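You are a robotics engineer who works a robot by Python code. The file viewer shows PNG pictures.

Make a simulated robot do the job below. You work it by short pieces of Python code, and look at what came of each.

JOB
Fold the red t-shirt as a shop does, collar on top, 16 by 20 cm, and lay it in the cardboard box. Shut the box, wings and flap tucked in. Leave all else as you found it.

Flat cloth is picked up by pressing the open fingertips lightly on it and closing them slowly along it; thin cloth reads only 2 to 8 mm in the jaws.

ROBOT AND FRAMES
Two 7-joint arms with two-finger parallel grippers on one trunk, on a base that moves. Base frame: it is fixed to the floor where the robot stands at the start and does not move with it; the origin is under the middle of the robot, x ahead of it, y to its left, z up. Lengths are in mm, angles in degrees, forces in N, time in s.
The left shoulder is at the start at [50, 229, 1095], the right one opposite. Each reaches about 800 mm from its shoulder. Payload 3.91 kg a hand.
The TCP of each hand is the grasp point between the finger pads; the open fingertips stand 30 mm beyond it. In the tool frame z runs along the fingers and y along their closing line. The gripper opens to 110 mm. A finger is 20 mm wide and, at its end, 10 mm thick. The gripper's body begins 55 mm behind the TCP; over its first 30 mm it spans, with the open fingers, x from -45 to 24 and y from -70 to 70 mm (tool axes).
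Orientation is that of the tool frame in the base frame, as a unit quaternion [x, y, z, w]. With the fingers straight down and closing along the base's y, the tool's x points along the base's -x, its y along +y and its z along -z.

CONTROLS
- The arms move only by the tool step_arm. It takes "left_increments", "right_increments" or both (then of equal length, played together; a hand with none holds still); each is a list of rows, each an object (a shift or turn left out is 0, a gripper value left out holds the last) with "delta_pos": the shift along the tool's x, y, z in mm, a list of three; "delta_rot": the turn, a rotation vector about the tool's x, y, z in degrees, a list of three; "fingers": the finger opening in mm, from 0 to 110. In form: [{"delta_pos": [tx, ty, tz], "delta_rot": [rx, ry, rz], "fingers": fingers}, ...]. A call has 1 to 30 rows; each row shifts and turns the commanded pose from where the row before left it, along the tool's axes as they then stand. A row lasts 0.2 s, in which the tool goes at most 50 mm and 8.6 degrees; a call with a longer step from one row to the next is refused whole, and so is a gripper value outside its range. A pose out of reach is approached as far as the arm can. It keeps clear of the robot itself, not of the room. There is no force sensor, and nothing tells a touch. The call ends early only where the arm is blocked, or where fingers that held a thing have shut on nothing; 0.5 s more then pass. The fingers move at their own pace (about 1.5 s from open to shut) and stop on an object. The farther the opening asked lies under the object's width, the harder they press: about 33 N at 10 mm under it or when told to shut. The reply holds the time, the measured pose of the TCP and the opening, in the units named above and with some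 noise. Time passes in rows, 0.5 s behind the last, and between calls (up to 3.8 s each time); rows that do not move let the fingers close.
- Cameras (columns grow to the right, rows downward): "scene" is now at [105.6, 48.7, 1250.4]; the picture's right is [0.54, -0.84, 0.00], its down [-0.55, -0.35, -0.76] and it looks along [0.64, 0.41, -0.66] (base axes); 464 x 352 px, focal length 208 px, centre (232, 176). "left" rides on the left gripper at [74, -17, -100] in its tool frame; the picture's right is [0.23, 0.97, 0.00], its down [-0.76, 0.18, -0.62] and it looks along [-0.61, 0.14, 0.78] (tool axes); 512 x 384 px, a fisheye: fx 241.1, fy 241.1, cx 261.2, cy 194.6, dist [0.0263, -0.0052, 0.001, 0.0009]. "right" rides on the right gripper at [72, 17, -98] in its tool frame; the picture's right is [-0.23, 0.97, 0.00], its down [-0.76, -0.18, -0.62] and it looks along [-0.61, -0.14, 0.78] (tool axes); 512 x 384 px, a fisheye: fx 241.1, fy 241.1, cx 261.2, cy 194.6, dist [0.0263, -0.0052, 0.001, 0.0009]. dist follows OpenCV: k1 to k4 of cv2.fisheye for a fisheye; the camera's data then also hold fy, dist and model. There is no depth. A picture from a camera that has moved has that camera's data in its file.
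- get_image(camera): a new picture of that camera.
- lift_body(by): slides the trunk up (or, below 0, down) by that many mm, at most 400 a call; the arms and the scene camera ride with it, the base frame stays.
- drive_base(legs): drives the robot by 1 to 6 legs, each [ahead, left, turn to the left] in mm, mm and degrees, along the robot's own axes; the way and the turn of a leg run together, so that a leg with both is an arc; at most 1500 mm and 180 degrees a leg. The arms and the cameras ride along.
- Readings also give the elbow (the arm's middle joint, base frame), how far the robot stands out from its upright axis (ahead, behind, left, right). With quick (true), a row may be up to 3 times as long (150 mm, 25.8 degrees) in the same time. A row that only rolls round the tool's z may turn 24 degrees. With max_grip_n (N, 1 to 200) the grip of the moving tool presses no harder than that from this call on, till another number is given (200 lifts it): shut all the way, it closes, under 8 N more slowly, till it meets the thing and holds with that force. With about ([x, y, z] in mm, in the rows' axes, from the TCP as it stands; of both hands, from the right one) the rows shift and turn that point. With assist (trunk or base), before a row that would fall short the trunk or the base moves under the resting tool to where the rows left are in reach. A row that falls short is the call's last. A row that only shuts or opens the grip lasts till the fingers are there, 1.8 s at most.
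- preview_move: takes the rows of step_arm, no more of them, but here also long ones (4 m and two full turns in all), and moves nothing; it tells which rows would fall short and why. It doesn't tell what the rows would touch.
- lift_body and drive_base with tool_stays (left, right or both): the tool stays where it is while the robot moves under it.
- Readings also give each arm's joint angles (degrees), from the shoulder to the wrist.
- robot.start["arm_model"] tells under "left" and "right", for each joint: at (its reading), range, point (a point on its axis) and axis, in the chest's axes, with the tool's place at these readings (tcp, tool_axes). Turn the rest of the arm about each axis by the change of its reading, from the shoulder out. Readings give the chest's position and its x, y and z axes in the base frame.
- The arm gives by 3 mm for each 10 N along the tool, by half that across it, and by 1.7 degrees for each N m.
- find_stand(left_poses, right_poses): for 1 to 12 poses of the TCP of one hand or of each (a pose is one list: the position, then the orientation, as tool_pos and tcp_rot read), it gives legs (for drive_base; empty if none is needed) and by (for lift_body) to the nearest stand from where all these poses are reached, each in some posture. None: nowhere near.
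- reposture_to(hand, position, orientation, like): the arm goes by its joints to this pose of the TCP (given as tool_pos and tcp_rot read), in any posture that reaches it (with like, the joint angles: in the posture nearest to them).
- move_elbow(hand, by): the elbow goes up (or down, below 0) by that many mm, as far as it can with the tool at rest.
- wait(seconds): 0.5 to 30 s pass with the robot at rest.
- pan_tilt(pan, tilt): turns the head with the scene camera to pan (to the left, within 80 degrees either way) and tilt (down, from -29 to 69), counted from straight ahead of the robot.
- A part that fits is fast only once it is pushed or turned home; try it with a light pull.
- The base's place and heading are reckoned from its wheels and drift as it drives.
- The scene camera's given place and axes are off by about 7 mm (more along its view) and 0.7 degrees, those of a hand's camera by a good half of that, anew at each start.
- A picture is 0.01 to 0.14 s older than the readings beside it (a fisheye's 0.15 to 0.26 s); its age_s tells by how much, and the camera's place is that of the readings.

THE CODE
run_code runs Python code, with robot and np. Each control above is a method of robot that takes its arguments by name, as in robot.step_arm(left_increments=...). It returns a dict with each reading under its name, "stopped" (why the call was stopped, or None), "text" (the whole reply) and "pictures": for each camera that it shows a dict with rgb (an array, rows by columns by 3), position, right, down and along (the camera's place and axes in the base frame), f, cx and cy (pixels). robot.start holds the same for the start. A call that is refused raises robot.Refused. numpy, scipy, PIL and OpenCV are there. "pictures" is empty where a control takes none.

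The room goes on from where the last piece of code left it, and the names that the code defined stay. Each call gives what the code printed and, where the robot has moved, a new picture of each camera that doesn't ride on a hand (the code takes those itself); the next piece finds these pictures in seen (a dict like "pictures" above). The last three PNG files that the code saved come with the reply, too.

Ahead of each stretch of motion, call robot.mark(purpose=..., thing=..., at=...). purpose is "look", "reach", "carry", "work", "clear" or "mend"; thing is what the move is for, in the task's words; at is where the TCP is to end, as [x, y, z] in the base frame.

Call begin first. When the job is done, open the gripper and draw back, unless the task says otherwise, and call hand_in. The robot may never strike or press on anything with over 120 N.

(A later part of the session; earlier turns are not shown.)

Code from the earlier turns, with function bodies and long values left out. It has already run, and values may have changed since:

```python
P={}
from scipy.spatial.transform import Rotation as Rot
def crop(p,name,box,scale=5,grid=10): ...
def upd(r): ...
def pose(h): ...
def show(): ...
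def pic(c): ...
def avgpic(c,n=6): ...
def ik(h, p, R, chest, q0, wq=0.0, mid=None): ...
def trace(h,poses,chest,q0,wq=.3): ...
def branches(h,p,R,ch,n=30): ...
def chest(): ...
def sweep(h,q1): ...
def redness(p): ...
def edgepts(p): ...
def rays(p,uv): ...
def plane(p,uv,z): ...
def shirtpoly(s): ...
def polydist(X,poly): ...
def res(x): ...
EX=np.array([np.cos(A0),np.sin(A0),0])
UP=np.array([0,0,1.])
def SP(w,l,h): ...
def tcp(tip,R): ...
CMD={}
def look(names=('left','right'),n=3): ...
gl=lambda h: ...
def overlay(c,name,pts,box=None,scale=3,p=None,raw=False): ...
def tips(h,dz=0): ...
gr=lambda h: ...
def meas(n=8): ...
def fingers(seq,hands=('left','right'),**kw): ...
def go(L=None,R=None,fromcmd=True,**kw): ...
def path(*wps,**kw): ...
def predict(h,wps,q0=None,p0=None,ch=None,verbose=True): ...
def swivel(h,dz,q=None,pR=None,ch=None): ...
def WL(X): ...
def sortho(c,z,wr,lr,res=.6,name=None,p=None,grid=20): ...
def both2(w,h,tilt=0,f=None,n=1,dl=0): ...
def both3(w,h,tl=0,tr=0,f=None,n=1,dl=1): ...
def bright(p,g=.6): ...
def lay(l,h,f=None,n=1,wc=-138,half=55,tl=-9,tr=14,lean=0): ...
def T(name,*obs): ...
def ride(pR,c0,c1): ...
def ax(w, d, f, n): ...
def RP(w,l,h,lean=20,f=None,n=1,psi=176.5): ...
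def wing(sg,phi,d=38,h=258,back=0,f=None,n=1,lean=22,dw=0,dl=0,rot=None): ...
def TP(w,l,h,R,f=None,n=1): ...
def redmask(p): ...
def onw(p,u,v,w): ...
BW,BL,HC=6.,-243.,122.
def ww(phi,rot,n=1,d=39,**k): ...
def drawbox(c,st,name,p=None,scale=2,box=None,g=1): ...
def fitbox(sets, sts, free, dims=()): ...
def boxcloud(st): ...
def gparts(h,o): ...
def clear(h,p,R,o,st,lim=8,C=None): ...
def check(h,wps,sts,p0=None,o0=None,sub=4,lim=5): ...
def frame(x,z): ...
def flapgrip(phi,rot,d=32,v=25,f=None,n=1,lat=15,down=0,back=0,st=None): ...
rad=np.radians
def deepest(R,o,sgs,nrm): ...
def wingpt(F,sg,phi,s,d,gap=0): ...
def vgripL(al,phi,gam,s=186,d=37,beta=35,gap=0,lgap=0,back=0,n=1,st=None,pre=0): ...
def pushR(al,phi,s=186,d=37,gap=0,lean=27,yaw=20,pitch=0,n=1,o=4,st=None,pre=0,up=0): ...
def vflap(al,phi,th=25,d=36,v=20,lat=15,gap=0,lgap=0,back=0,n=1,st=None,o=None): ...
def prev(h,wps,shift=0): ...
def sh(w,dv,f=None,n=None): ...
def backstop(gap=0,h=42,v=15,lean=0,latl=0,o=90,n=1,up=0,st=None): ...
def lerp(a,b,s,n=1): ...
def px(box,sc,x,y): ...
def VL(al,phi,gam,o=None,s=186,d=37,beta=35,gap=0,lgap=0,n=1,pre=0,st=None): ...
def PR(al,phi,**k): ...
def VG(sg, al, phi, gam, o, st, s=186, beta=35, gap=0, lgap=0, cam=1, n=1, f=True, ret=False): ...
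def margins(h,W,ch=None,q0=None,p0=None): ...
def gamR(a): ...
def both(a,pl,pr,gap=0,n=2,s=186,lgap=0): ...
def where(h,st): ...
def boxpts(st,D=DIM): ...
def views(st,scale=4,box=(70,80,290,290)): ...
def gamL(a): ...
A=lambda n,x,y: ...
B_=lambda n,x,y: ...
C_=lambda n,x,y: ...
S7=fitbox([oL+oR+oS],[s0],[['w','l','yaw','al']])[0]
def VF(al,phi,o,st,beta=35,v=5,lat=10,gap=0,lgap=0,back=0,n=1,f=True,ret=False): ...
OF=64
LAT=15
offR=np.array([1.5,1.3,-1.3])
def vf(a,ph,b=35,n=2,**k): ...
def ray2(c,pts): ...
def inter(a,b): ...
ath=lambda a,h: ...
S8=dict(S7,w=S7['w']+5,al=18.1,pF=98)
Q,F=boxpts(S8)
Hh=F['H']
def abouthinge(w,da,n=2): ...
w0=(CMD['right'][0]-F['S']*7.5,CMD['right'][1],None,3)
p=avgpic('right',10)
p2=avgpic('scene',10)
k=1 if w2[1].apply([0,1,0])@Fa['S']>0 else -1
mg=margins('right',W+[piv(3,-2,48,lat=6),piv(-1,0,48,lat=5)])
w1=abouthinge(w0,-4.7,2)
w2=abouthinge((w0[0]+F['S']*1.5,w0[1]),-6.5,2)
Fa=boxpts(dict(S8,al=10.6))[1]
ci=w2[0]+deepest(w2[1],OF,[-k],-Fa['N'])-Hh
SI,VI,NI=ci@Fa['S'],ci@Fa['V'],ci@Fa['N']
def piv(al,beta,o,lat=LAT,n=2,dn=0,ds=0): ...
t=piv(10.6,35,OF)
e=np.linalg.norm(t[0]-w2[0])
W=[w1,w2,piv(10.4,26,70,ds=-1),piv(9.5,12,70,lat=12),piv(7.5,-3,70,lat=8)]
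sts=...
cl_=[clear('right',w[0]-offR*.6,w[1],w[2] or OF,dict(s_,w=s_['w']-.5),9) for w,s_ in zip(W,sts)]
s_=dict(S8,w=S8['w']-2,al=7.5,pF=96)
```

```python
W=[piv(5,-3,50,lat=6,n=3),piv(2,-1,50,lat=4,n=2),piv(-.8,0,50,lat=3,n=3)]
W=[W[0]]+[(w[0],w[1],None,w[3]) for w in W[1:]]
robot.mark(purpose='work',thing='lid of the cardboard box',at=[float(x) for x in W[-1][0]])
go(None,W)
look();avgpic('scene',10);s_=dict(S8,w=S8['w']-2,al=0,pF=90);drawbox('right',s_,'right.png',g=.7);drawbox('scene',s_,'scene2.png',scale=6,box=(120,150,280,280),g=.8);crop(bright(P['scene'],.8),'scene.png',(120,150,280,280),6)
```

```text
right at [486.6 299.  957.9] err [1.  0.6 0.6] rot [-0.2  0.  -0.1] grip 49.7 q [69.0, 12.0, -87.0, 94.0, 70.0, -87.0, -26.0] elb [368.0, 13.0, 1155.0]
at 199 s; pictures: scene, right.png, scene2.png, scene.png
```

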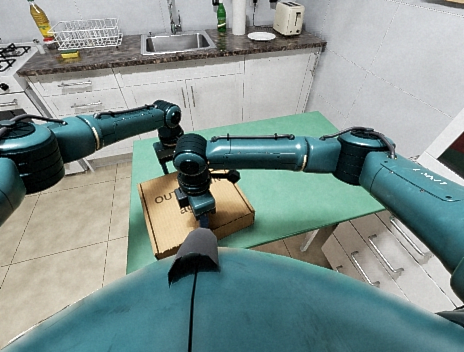

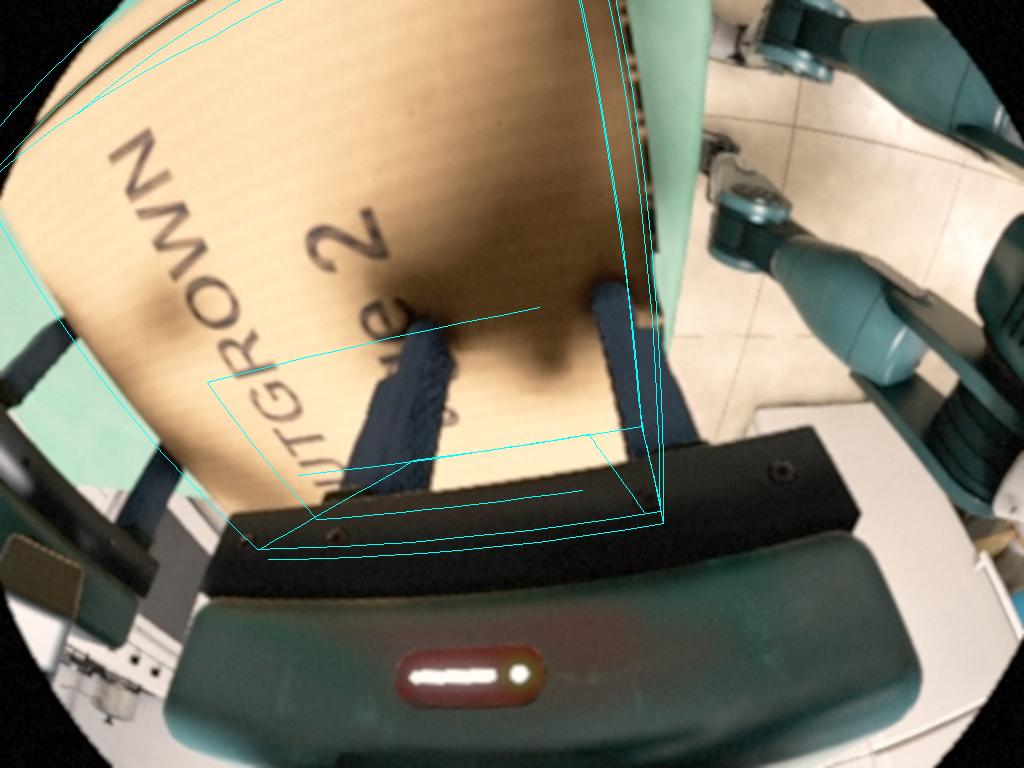

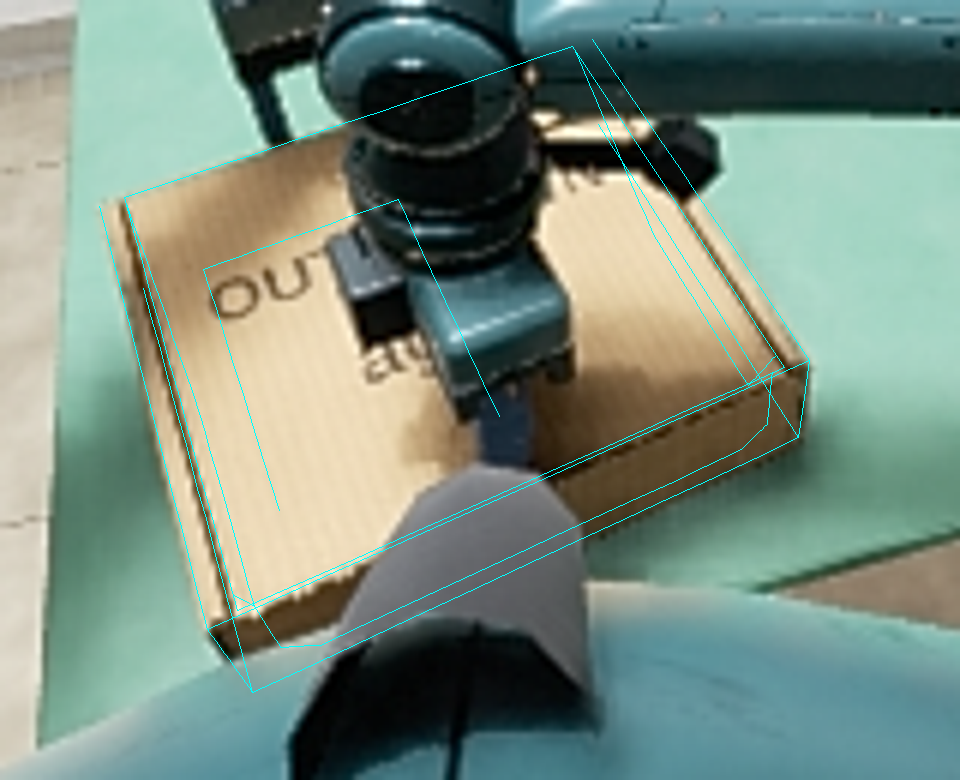

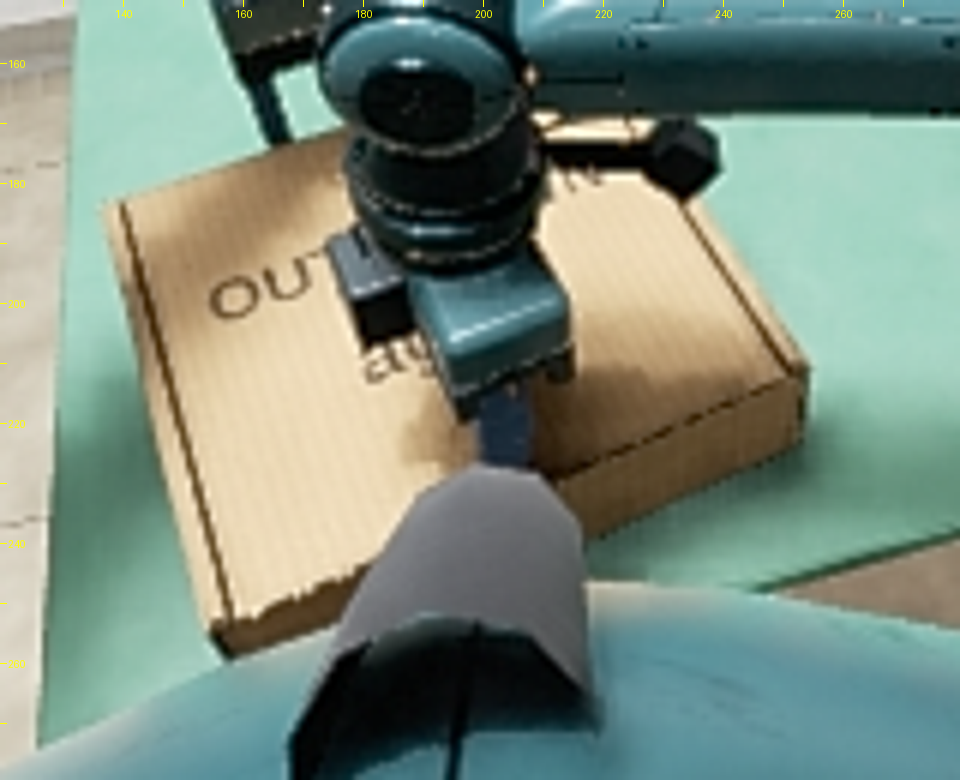

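```python
Q,F=boxpts(S8);U,V=F['U'],F['V']
cL=(*CMD['left'],None,1);cR=(*CMD['right'],None,1)
RfR=Rot.from_rotvec(U*rad(14))*cR[1];RfL=Rot.from_rotvec(-U*rad(14))*cL[1]
print('lean test',RfR.apply([0,0,-1])@V,RfL.apply([0,0,-1])@V)
fR=(cR[0]+UP*140+V*140+U*10,RfR,80,6);fL=(cL[0]+UP*165-V*150-U*70,RfL,80,6)
Rw=[sh(cR,UP*14,n=2),sh(cR,UP*45+V*10,n=2,f=80)];Lw=[sh(cL,U*9+UP*8,n=2),sh(cL,U*12+UP*62-V*10,n=2)]
print(margins('right',Rw+[fR])[:2],margins('left',Lw+[fL])[:2])
robot.mark(purpose='clear',thing='cardboard box',at=[float(x) for x in fR[0]])
go(Lw,Rw)
look();avgpic('scene',10);crop(bright(P['scene'],.8),'scene.png',(120,150,280,280),6)
```

```text
lean test 0.29234815546402304 -0.24192189559966767
(23, np.float64(0.0)) (30, np.float64(0.0))
left at [700.3 332.9 993.2] err [ 0.4  0.2 -0.8] rot [-0.2  0.1  0.1] grip 75.6 q [88.0, 11.0, -104.0, 50.0, 98.0, -77.0, 56.0] elb [493.0, 542.0, 1245.0]
right at [ 487.7  288.6 1001.7] err [ 0.9  0.1 -0.6] rot [-0.1 -0.  -0.1] grip 79.7 q [73.0, 14.0, -84.0, 98.0, 74.0, -91.0, -26.0] elb [371.0, 2.0, 1174.0]
at 200 s; pictures: scene, left.png, right.png, scene.png
```

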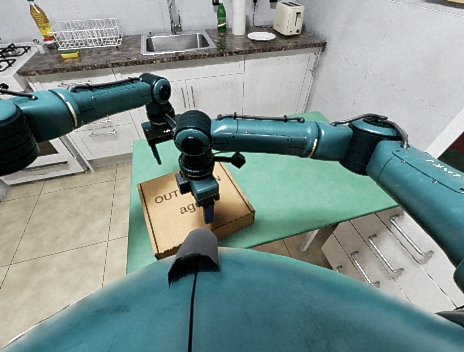

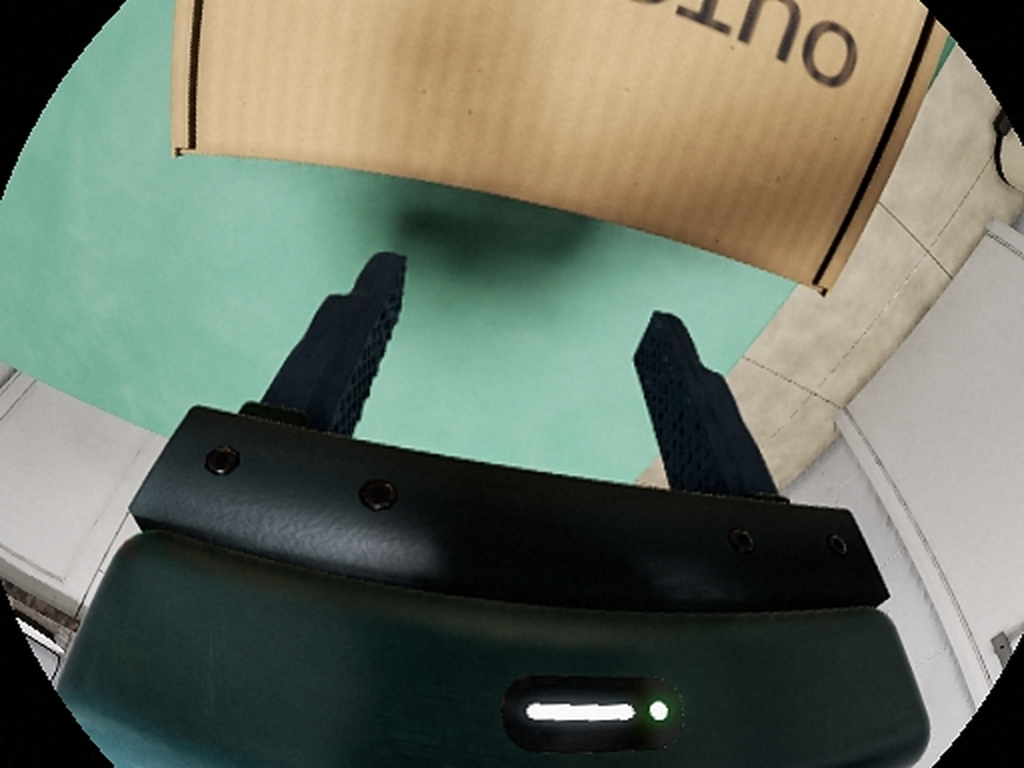

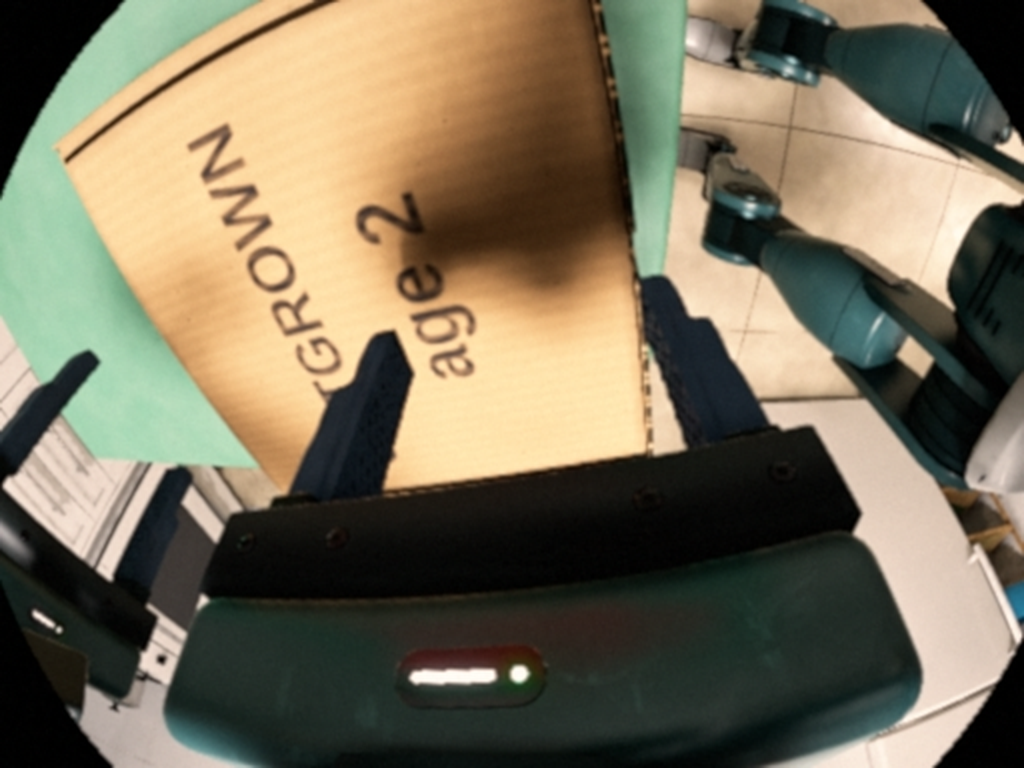

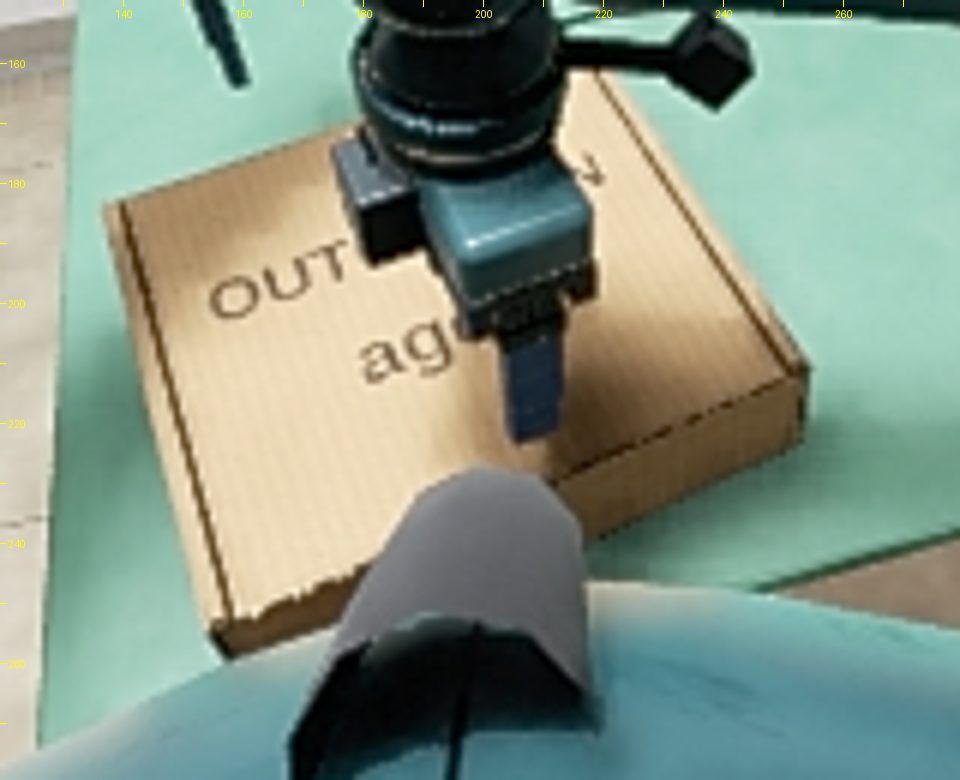

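```python
before=P['scene']['rgb'].astype(float)
go([fL],[fR])
look();p=avgpic('scene',10);crop(bright(p,.85),'scene.png',(120,140,280,280),6)
d=np.abs(p['rgb'].astype(float)-before)[235:262,150:180].mean();print('front-left corner change',round(d,1))
c0=SP(BW,BL,0)-EX*118;c1=boxpts(dict(S8,w=-2.5))[1]['B'](-118,0,0);print('box centre moved',np.linalg.norm(c1-c0).round(1),'yaw',round(S8['yaw'],1));show()
```

```text
left at [ 602.2  461.5 1096.7] err [ 0.9 -0.  -0.3] rot [-0.  -0.2 -0. ] grip 79.7 q [99.0, 53.0, -98.0, 102.0, 101.0, -75.0, 65.0] elb [425.0, 754.0, 1291.0]
right at [ 513.7  161.2 1097.1] err [ 0.9  0.4 -0.2] rot [-0.1  0.1  0. ] grip 79.7 q [75.0, 36.0, -68.0, 100.0, 92.0, -93.0, -46.0] elb [313.0, -100.0, 1204.0]
front-left corner change 2.8
box centre moved 21.4 yaw 10.6
left [602.2, 461.5, 1096.7] [-0.061, 0.991, -0.122, 0.009] 79.7 [99.1, 53.2, -98.5, 101.5, 100.8, -74.8, 65.3] elb [425.0, 754.0, 1291.1]
right [513.7, 161.2, 1097.1] [0.741, -0.655, -0.106, -0.102] 79.7 [75.4, 35.8, -67.8, 99.6, 92.3, -93.0, -46.1] elb [313.1, -100.0, 1204.1]
t 201.6 chest [89.8, 346.6, 1262.3] base [89.2, 349.5, -11.3]
at 202 s; pictures: scene, left.png, right.png, scene.png
```

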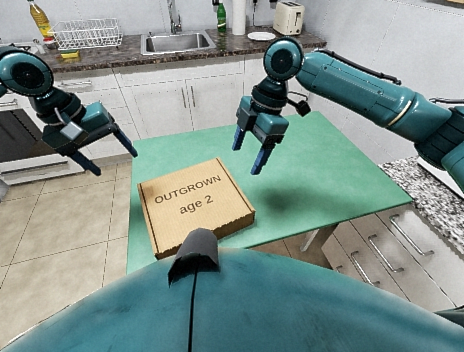

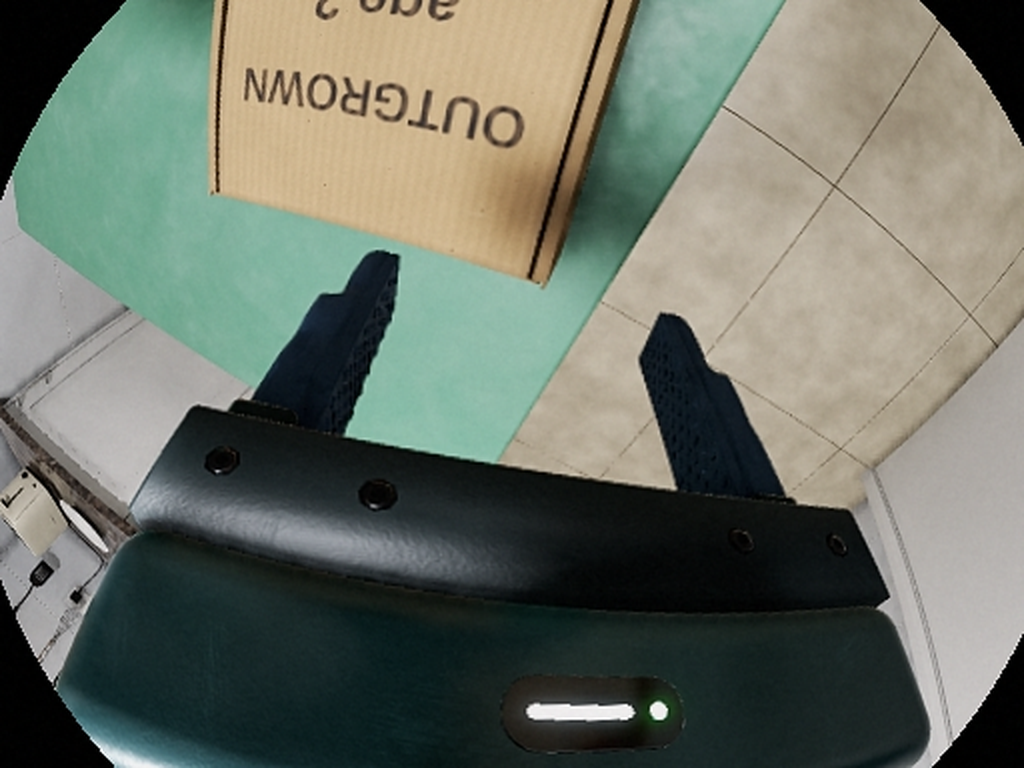

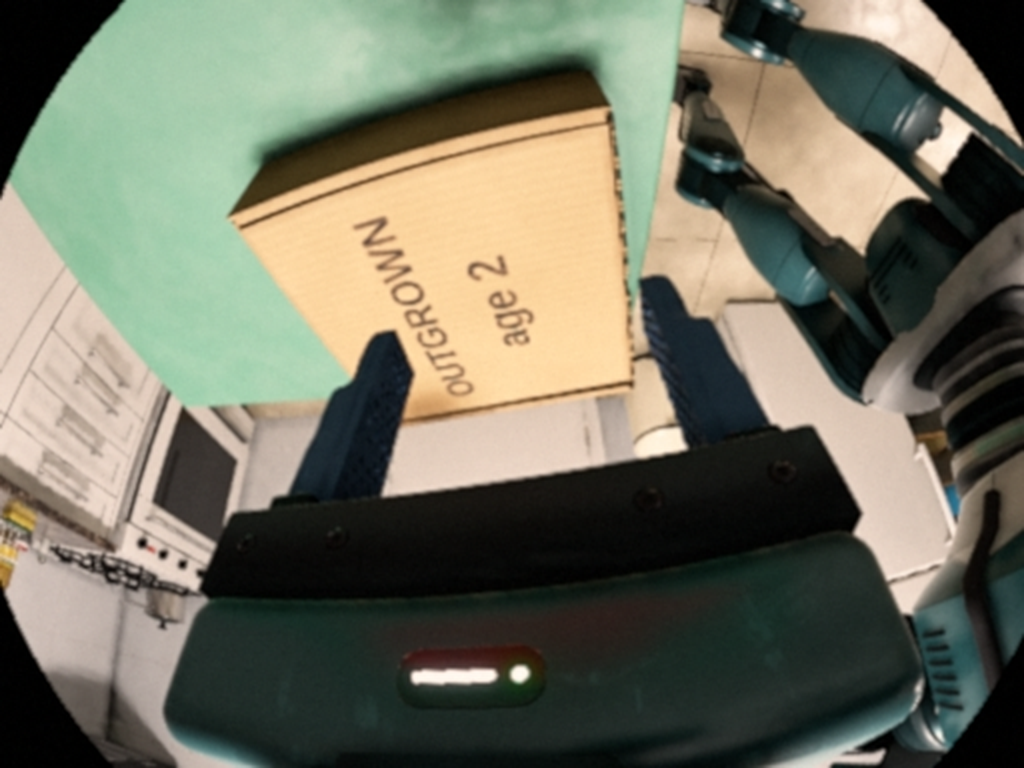

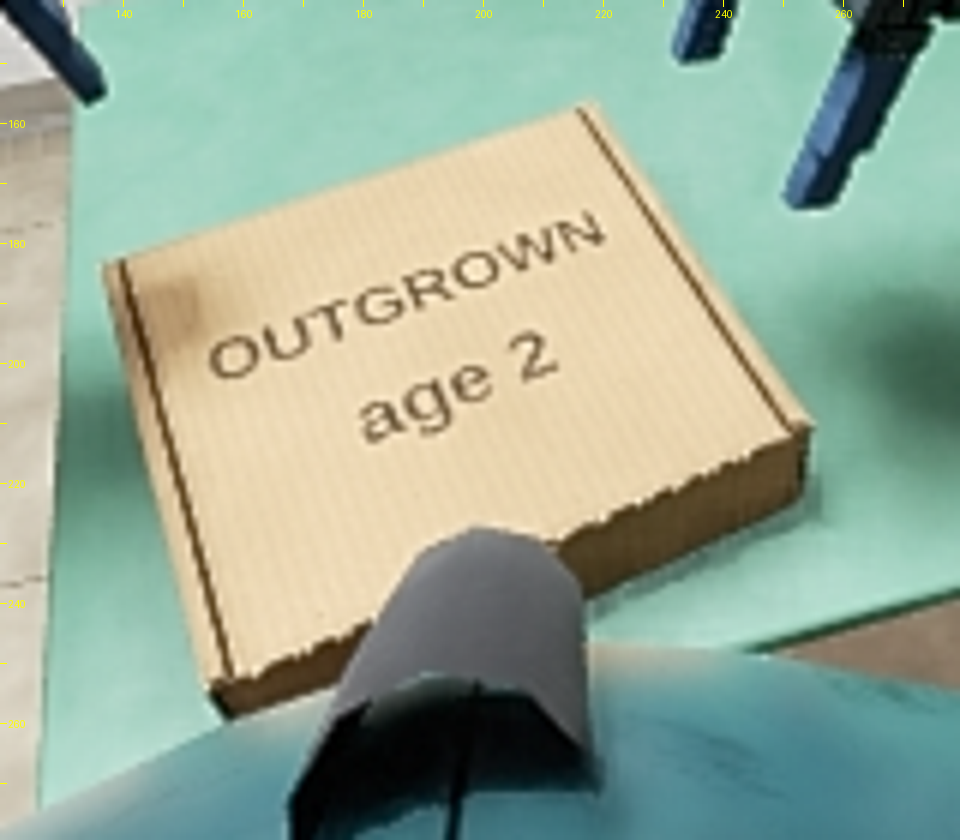

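```python
a=avgpic('right',8)['rgb'].astype(float);s0_=avgpic('scene',8)['rgb'].astype(float)
upd(robot.wait(seconds=8))
b=avgpic('right',8)['rgb'].astype(float);s1_=avgpic('scene',8)['rgb'].astype(float)
import cv2
g=lambda x:np.float32(x.mean(2))
print('shift of lid print, right cam',cv2.phaseCorrelate(g(a)[100:180,215:275],g(b)[100:180,215:275])[0],'scene',cv2.phaseCorrelate(g(s0_)[170:220,150:225],g(s1_)[170:220,150:225])[0])
crop(P['right'],'right.png',(100,20,340,220),4)
```

```text
shift of lid print, right cam (0.24039464771232488, 0.9187696763521345) scene (0.4873274474644518, 0.01590172167601267)
at 210 s; pictures: scene, right.png
```

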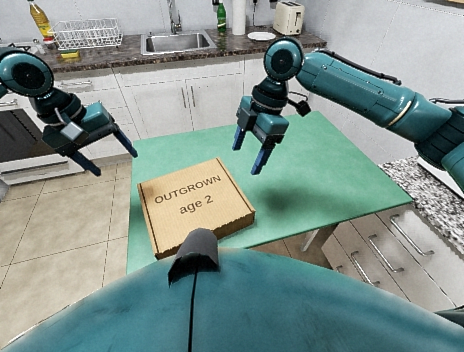

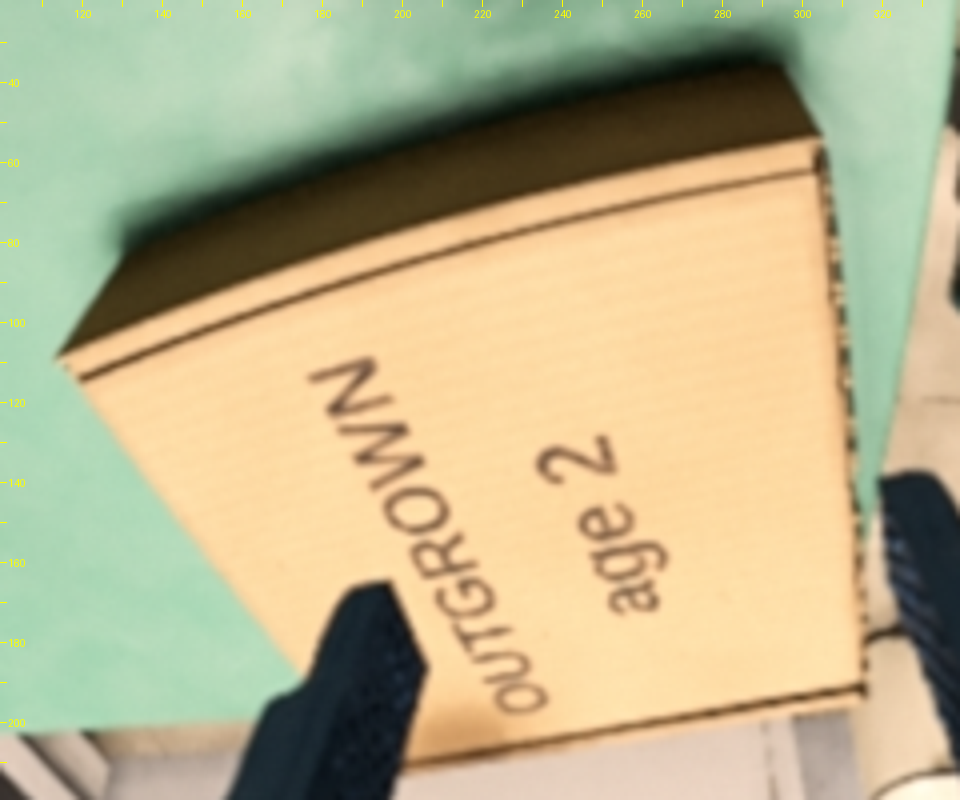

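Request:
hand_in()

```text
Handed in.
```

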